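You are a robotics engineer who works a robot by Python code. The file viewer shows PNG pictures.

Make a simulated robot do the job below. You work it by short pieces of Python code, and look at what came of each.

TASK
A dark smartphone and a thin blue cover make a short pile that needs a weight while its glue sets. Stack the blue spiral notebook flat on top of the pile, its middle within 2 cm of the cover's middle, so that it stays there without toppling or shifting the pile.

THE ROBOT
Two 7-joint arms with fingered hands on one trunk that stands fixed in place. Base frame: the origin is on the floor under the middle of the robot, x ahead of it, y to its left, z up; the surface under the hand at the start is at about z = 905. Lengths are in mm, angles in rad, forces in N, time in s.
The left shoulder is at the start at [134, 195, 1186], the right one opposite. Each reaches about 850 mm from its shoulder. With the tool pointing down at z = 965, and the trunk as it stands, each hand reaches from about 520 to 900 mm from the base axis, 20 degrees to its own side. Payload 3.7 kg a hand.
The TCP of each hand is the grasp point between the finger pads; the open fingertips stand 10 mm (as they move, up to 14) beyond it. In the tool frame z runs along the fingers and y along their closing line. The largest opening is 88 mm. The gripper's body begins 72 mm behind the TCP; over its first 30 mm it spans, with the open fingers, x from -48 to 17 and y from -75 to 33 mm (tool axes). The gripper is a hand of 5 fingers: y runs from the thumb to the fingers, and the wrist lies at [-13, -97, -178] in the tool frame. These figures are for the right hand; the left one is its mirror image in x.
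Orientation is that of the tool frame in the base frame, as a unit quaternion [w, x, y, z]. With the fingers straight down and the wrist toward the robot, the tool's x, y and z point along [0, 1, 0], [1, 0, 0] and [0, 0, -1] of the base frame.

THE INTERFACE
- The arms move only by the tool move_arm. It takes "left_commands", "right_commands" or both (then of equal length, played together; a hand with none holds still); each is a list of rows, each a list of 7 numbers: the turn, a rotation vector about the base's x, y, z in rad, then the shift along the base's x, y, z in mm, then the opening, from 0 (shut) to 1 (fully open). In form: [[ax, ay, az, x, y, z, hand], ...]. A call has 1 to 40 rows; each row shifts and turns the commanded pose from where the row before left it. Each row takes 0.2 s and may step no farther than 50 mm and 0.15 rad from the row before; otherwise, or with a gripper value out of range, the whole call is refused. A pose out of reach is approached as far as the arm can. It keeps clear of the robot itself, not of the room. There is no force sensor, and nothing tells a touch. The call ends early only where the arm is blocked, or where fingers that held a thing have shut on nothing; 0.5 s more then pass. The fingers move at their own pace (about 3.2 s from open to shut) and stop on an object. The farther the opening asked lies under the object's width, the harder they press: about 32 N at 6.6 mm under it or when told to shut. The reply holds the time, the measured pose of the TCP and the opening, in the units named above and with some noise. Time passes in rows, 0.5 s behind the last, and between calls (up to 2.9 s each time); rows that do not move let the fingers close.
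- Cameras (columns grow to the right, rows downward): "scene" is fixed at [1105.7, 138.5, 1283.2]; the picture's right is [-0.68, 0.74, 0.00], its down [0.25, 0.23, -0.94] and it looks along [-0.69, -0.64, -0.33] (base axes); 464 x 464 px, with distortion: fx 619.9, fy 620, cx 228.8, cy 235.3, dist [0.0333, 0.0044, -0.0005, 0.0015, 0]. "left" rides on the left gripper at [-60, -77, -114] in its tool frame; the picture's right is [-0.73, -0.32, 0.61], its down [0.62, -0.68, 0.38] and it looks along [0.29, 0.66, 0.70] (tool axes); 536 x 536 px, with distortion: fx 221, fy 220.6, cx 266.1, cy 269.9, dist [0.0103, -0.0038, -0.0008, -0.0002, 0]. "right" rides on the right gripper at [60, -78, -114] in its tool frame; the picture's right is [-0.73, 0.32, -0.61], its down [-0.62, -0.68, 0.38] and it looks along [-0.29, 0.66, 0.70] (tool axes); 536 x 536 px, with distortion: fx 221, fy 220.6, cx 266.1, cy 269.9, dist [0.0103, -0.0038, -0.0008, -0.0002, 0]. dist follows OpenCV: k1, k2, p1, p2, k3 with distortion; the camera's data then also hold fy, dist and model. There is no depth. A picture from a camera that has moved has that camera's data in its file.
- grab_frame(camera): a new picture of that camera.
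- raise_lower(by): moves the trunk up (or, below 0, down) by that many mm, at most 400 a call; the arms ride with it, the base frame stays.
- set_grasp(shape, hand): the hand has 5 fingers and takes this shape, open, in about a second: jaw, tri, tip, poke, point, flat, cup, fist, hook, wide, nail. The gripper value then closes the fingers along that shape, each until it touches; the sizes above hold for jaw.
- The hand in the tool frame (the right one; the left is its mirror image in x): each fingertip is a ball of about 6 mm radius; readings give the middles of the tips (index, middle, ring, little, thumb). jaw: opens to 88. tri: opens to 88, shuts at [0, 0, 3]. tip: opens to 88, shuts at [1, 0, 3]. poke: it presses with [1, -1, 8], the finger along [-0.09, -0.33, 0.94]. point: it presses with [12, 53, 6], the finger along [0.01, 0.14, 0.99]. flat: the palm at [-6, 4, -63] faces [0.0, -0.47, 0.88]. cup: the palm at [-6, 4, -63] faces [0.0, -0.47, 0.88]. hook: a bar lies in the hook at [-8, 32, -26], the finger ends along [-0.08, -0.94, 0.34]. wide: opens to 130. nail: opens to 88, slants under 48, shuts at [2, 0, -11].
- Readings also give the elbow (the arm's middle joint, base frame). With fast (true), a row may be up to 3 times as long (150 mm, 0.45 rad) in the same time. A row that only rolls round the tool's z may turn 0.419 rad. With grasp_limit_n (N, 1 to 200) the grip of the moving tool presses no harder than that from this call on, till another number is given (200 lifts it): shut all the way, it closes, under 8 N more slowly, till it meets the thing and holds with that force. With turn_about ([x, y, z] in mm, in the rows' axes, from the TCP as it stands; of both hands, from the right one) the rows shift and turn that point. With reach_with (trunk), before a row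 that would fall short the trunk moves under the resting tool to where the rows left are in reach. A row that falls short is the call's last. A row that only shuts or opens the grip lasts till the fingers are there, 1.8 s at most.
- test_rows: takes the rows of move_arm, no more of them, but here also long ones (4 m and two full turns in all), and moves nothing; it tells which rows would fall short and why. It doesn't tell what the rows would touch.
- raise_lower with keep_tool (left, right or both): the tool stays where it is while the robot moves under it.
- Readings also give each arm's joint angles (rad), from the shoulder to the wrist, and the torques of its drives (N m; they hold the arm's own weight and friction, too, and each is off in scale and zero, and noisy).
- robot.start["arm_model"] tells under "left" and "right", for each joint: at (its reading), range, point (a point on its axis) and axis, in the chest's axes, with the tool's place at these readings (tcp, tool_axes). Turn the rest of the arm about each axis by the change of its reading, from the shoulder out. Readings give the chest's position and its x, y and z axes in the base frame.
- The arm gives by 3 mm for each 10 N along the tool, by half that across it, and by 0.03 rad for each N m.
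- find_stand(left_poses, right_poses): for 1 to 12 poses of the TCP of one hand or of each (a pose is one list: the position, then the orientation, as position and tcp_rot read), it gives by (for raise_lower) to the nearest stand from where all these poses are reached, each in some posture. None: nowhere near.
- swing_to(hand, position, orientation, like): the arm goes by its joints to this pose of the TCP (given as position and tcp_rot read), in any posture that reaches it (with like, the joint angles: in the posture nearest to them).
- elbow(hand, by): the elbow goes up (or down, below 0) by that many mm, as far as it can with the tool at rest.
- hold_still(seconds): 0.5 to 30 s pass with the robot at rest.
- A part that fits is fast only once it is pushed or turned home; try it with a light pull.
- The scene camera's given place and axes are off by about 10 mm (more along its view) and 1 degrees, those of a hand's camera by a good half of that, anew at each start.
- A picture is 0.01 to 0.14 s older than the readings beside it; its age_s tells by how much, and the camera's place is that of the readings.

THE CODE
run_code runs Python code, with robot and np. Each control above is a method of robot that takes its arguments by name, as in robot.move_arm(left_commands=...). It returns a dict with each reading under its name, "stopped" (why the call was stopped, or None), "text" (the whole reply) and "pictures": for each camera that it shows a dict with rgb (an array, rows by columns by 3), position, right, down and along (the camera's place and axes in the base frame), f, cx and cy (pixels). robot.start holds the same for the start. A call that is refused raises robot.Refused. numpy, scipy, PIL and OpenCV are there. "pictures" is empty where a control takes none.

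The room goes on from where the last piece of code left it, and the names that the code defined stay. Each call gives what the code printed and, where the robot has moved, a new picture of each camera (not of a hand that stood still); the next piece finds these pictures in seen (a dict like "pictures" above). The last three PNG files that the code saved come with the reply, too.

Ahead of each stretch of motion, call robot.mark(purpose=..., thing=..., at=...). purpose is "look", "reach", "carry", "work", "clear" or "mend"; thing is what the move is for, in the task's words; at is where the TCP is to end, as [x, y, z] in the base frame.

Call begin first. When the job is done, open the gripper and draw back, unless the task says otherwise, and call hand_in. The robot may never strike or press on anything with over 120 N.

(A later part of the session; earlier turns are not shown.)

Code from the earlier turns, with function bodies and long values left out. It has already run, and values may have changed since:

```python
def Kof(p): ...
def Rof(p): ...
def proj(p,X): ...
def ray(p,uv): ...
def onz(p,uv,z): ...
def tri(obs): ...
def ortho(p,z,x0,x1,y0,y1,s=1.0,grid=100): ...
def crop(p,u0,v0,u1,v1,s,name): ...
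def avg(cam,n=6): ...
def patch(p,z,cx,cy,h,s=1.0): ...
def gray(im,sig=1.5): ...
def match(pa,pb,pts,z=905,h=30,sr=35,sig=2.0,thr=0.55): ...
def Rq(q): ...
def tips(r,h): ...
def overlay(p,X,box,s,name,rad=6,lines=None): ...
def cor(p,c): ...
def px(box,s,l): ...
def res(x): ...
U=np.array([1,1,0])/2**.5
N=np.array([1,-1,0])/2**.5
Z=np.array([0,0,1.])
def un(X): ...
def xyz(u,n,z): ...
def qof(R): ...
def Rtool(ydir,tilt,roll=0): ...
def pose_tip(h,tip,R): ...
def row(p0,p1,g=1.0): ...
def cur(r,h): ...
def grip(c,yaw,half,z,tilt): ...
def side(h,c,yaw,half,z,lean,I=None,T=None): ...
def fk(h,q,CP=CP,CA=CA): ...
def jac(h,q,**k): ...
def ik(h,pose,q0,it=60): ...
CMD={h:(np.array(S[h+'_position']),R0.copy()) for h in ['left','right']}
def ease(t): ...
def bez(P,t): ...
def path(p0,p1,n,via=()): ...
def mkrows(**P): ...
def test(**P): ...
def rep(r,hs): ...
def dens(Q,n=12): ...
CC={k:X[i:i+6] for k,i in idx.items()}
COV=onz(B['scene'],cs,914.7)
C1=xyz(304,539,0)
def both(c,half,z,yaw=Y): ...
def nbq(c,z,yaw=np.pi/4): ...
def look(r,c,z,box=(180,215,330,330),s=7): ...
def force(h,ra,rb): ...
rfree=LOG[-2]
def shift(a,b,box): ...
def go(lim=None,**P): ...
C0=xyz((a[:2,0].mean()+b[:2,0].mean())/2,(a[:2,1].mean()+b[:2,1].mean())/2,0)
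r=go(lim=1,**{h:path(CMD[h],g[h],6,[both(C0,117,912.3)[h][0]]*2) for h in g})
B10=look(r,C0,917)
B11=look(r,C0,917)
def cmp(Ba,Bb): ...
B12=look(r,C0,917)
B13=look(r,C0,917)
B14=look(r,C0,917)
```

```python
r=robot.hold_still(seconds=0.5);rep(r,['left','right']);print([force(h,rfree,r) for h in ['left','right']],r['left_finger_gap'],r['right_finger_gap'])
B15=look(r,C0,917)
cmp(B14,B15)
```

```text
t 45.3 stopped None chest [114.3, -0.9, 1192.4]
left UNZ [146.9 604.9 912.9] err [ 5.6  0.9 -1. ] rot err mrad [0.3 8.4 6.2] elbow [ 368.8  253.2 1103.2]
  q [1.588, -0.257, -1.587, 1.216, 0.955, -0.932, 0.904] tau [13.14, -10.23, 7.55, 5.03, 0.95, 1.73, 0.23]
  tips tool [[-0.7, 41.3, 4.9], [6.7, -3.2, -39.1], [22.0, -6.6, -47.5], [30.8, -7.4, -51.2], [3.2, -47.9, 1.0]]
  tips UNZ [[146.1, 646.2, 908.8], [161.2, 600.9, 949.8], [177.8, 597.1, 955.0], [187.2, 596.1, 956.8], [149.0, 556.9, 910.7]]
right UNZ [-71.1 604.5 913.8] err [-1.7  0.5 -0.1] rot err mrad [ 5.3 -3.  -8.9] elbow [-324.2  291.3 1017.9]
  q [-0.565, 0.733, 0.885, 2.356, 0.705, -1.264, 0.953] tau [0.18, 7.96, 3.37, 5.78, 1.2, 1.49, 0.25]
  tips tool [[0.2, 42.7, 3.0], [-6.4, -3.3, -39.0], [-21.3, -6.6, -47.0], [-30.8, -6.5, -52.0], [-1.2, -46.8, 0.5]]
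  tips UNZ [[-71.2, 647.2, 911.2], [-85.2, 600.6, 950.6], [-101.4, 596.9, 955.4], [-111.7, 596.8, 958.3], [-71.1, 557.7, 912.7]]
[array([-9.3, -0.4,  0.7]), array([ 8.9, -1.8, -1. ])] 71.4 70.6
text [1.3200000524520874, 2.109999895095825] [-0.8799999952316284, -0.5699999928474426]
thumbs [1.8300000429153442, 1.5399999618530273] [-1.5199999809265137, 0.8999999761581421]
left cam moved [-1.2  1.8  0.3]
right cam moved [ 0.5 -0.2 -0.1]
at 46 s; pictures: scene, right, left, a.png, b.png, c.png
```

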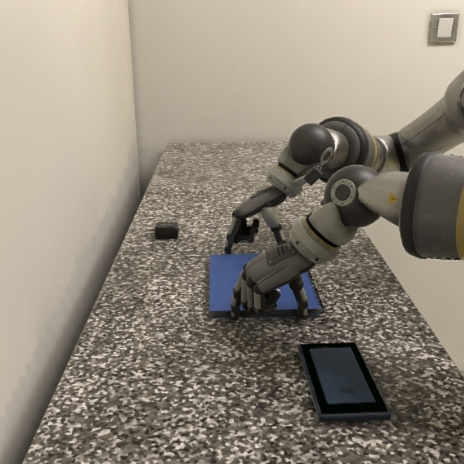

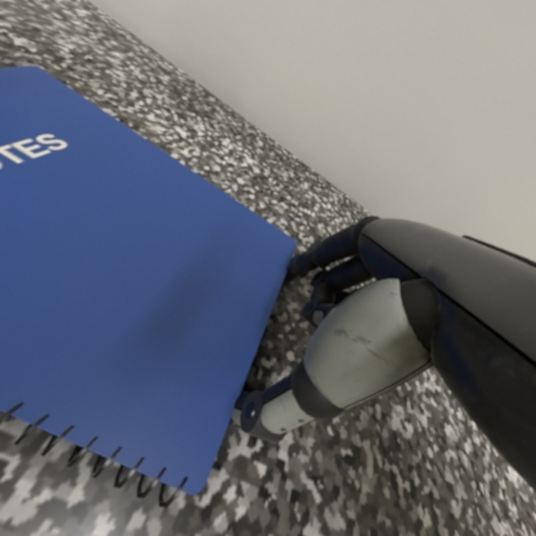

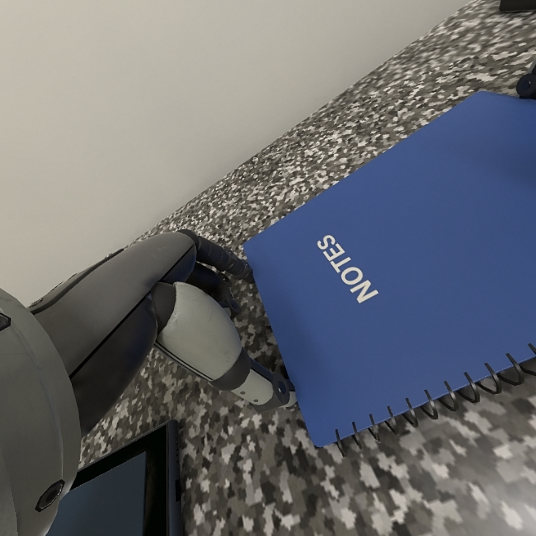

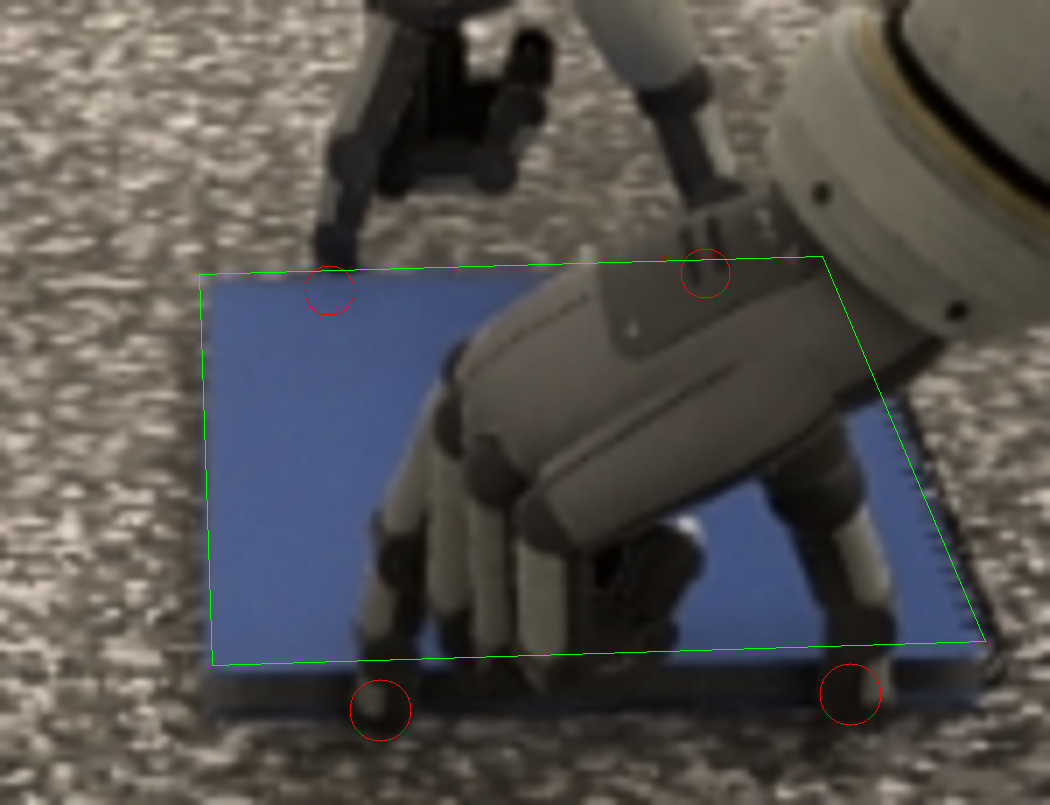

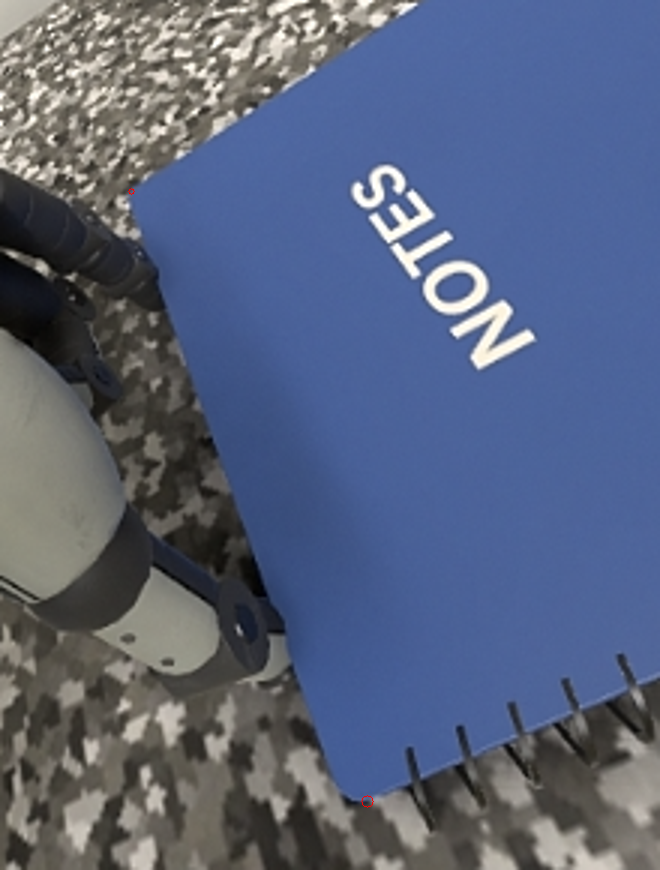

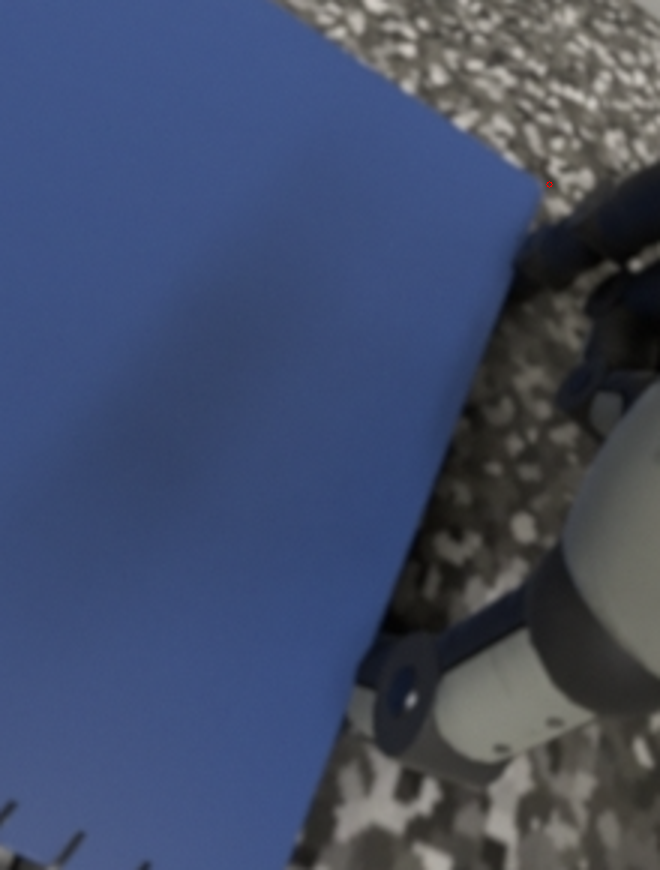

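```python
HF=103.2;ZC=939
CT=xyz(302,539,0);via=xyz(185,615,0)
gl=both(C0,HF,ZC)
lift={h:path(CMD[h],gl[h],5,[both(C0,HF,922)[h][0]]) for h in gl}
seq=[]
for i in range(1,20):
    seq.append(both(bez([C0,via,CT],ease(i/16)),HF,ZC+(922.5-ZC)*ease((i-13)/6)))
carry={h:[s[h] for s in seq] for h in gl}
if test(**{h:lift[h]+carry[h] for h in gl}):
    robot.mark(purpose='carry',thing='blue spiral notebook',at=[float(v) for v in seq[-1]['right'][0]])
    Ba={k:avg(k,1) for k in ['left','right']}
    r=go(**lift)
    Bb={k:avg(k,1) for k in ['left','right']}
    try:
        sl=shift(Ba['left'],Bb['left'],(305,225,395,320));sr=shift(Ba['right'],Bb['right'],(0,120,80,190))
    except Exception as e:
        sl=sr=[99,99]
    print('slip px',sl,sr)
    if np.hypot(*sl)<4.5 and np.hypot(*sr)<5.5 and not r['stopped']:
        r=go(**carry)
        B16=look(r,C1,927,box=(240,290,464,464),s=5)
    else:
        B16=look(r,C0,917+26.7)
```

```text
every row is in reach
t 49.2 stopped None chest [114.0, -0.3, 1191.5]
left UNZ [146.6 604.4 939.1] err [ 6.6  0.4 -1.5] rot err mrad [2.4 9.1 8.6] elbow [ 371.7  253.8 1119.3]
  q [1.644, -0.253, -1.566, 1.248, 0.995, -0.969, 0.916] tau [14.29, -10.06, 8.33, 5.24, 1.05, 2.32, 0.33]
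  tips tool [[0.3, 40.1, 4.3], [6.7, -3.2, -39.1], [22.0, -6.6, -47.5], [30.8, -7.4, -51.2], [3.2, -47.9, 1.0]]
  tips UNZ [[146.9, 644.5, 935.2], [160.9, 600.5, 976.0], [177.4, 596.7, 981.2], [186.8, 595.6, 983.1], [148.5, 556.4, 937.0]]
right UNZ [-70.9 604.2 939.5] err [-2.8  0.2 -1.1] rot err mrad [ 5.  -7.5 -9. ] elbow [-331.6  299.9 1026.3]
  q [-0.571, 0.768, 0.965, 2.388, 0.775, -1.332, 0.967] tau [1.59, 8.99, 4.12, 6.08, 1.31, 2.22, 0.33]
  tips tool [[0.2, 40.6, 4.1], [-6.4, -3.3, -39.0], [-21.3, -6.6, -47.0], [-30.8, -6.5, -52.0], [-0.2, -46.8, 0.3]]
  tips UNZ [[-70.8, 644.9, 935.8], [-84.9, 600.3, 976.4], [-101.1, 596.6, 981.2], [-111.4, 596.5, 984.2], [-70.0, 557.4, 938.8]]
gaps 71.2 72.2 F [array([-11.2,   1.2,   1.8]), array([11.8,  0.2, -0.1])]
slip px [1.0, 2.2899999618530273] [-1.6299999952316284, 2.6600000858306885]
t 53.8 stopped None chest [113.7, -0.1, 1191.6]
left UNZ [412.4 539.7 925. ] err [6.3 0.6 0.9] rot err mrad [ 1.9 11.  10.6] elbow [ 504.4  137.7 1106.8]
  q [1.607, 0.29, -1.461, 1.332, 1.316, -0.866, 0.34] tau [16.51, -8.52, 6.77, 6.68, 1.99, 1.09, 0.17]
  tips tool [[0.3, 40.1, 4.3], [6.7, -3.2, -39.1], [22.0, -6.6, -47.5], [30.8, -7.4, -51.2], [3.2, -47.9, 1.0]]
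  tips UNZ [[412.8, 579.8, 921.2], [426.6, 535.7, 962.0], [443.2, 531.9, 967.2], [452.5, 530.8, 969.0], [414.2, 491.7, 922.9]]
right UNZ [196.2 539.2 924.6] err [-1.7  0.1  0.5] rot err mrad [ 5.  -7.5 -9. ] elbow [-135.9  481.4  985.6]
  q [0.677, 0.86, -0.548, 2.37, 0.335, -1.892, 1.625] tau [11.22, 2.62, 4.27, 4.24, 0.01, 2.66, 0.25]
  tips tool [[0.7, 42.8, 2.4], [-6.4, -3.3, -39.0], [-21.3, -6.6, -47.0], [-30.8, -6.5, -52.0], [-2.3, -44.9, 1.5]]
  tips UNZ [[196.5, 582.0, 922.7], [182.2, 535.3, 961.5], [166.1, 531.6, 966.3], [155.8, 531.4, 969.3], [195.2, 494.3, 922.3]]
gaps 71.1 69.9 F [array([-11.5,  -2.5,   4.3]), array([10.3, -2.8,  3.4])]
at 54 s; pictures: scene, right, left, a.png, b.png, c.png
```

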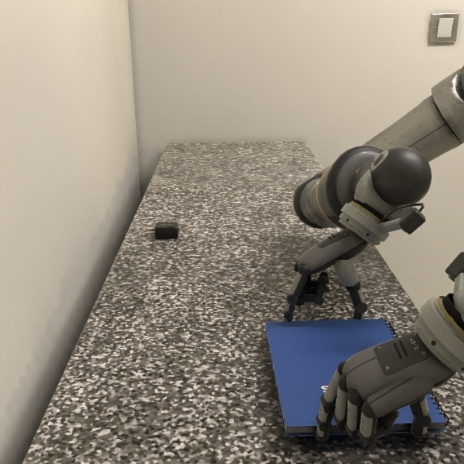

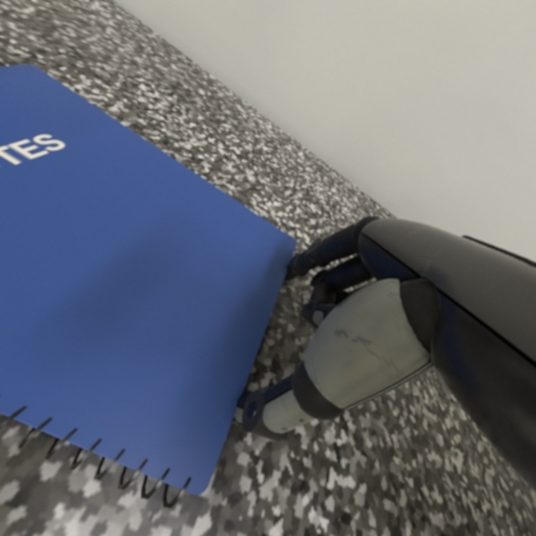

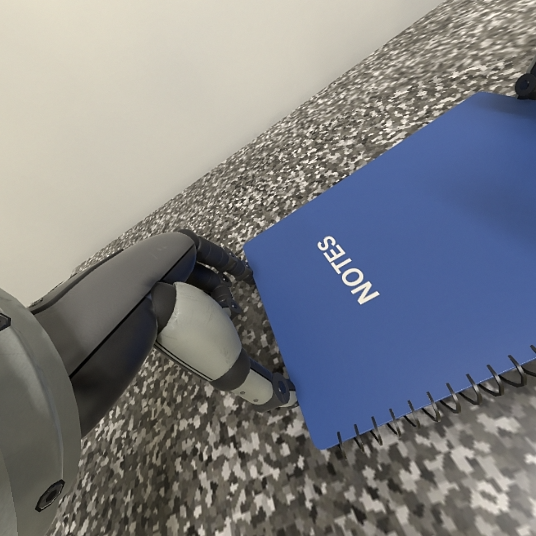

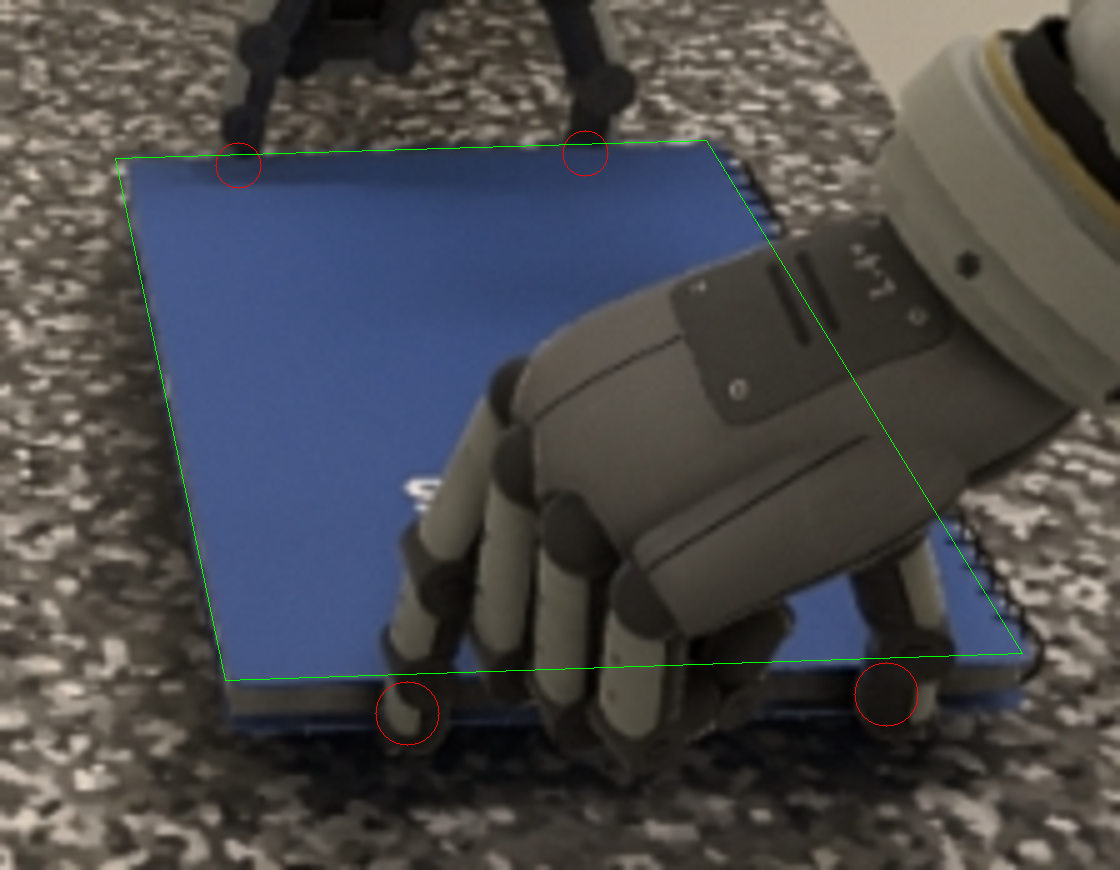

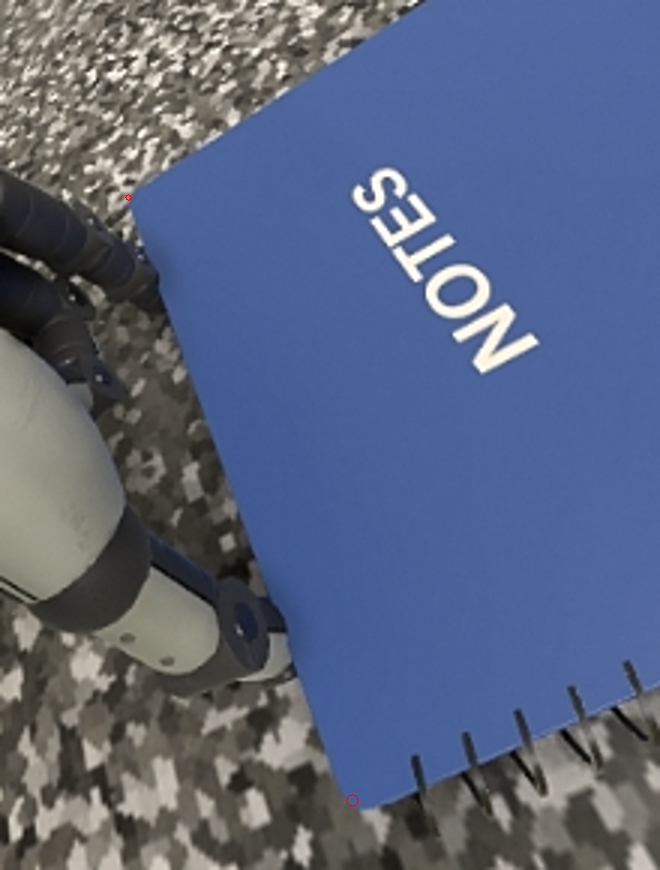

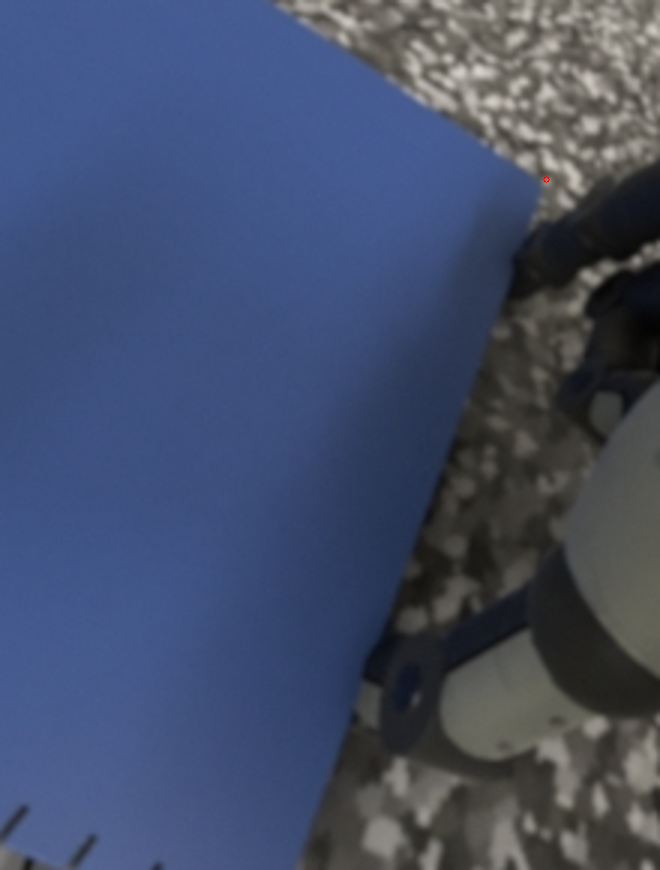

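```python
P={}
for h,s,d0,end in [('left',1,1.15,70*U-80*N+110*Z),('right',-1,0.85,-75*U+65*N+85*Z)]:
    p0,R=CMD[h]
    L=[(p0+s*U*d*d0,R) for d in (1.5,4,7.5,12,18)]
    q0=L[-1][0]
    for t in (0.1,0.23,0.4,0.58,0.75,0.88,0.96,1.0):
        L.append((bez([q0,q0+s*U*35+12*Z,p0+end],t),R))
    P[h]=L
if test(**P):
    robot.mark(purpose='clear',thing='blue spiral notebook',at=[float(v) for v in P['right'][-1][0]])
    r=go(**P)
```

```text
every row is in reach
t 59.2 stopped None chest [113.9, -0.2, 1191.6]
left UNZ [ 475.5  458.9 1033.1] err [-0.6 -0.2 -1. ] rot err mrad [-2.5  3.2  0.1] elbow [ 548.9   54.4 1158.5]
  q [1.738, 0.569, -1.344, 1.56, 1.513, -1.047, 0.26] tau [18.05, -0.17, 7.37, 0.53, 0.12, 0.34, -0.04]
  tips tool [[-1.2, 49.1, 1.3], [6.7, -3.2, -39.1], [22.0, -6.6, -47.5], [30.8, -7.4, -51.2], [0.3, -50.2, 0.4]]
  tips UNZ [[474.7, 508.0, 1032.8], [490.0, 455.0, 1069.9], [506.6, 451.3, 1075.0], [516.0, 450.3, 1076.8], [475.0, 408.7, 1031.9]]
right UNZ [ 123.   604.  1010.2] err [ 0.1 -0.1  1.1] rot err mrad [4.5 1.3 1.9] elbow [-215.7  496.2 1073.9]
  q [0.583, 1.194, -0.155, 2.37, 0.745, -1.742, 1.534] tau [7.76, 9.81, 6.32, 1.6, -0.43, 0.22, 0.17]
  tips tool [[0.9, 49.0, 1.3], [-6.4, -3.3, -39.0], [-21.3, -6.6, -47.0], [-30.8, -6.5, -52.0], [0.0, -51.7, 1.1]]
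  tips UNZ [[123.6, 653.0, 1009.5], [108.7, 600.3, 1047.0], [92.5, 596.7, 1051.6], [82.1, 596.7, 1054.5], [123.8, 552.3, 1008.7]]
gaps 81.5 82.3 F [array([ 0.7, -3.5,  4.3]), array([-1.9,  0.2,  3.5])]
at 59 s; pictures: scene, right, left
```

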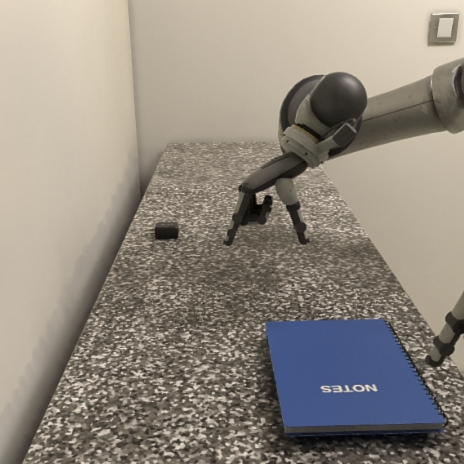

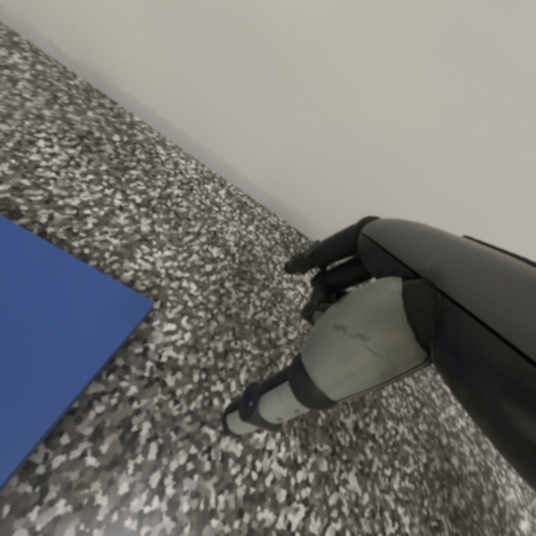

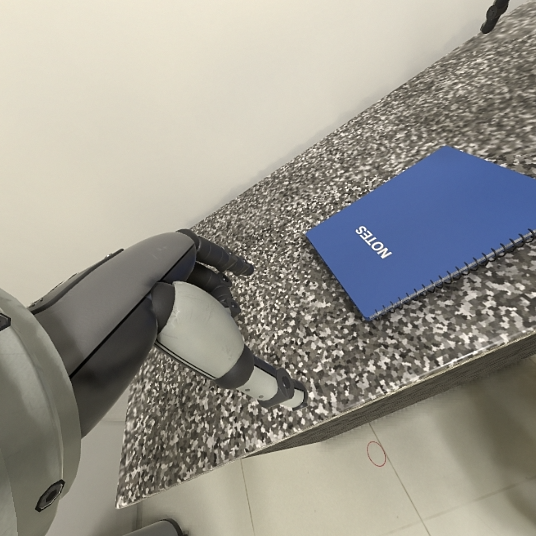

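```python
F={k:cor(avg(k,3),CC[k]) for k in ['scene','left','right']}
sc=[(284.5,426.5),(445,421.5),(385,319),(265.5,321.5)]
for obs in [[(F['scene'],sc[0]),(F['left'],(305,233))],[(F['scene'],sc[1]),(F['left'],(365,317))],[(F['scene'],sc[3]),(F['left'],(445,145.5)),(F['right'],(154,301))]]:
    x,e=tri([(p,np.array(u,float)) for p,u in obs]);print(un(x),np.round(e,1))
q=onz(F['scene'],sc,927);print(un(q),'middle',q.mean(0),'cover',COV.mean(0),'off',np.linalg.norm((q.mean(0)-COV.mean(0))[:2]))
overlay(F['scene'],[q.mean(0)],(240,290,464,464),5,'a.png',rad=1,lines=[nbq(C1,927)])
```

```text
[409.2 613.2 926.3] [0.2 0.1]
[411.2 465.1 927.3] [0.3 0.2]
[201.1 610.1 927.6] [0.4 0.2 0.9]
[[410.4 613.2 927. ]
 [411.  464.8 927. ]
 [203.3 461.1 927. ]
 [200.2 609.6 927. ]] middle [ 596.4 -163.3  927. ] cover [ 595.6 -166.4  914.7] off 3.2114180531045142
at 62 s; pictures: a.png
```

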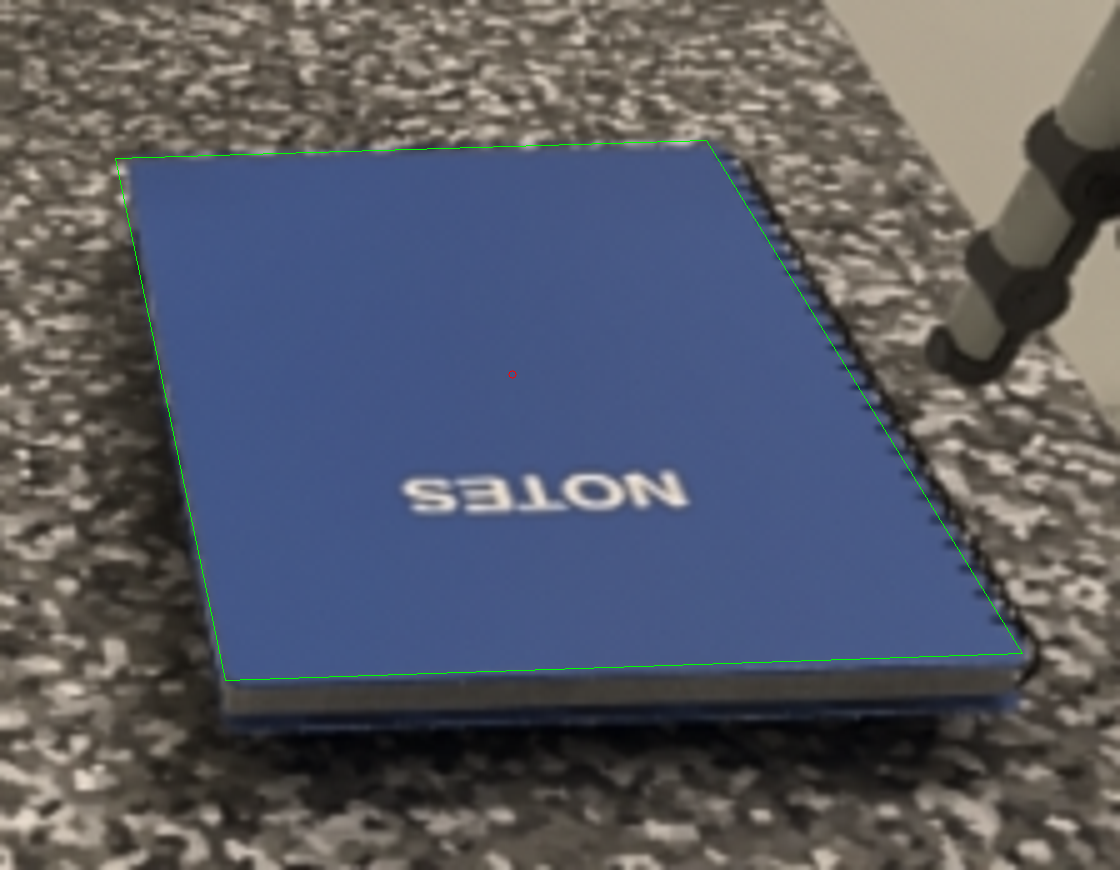

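Request:
hand_in()

```text
Handed in.
```

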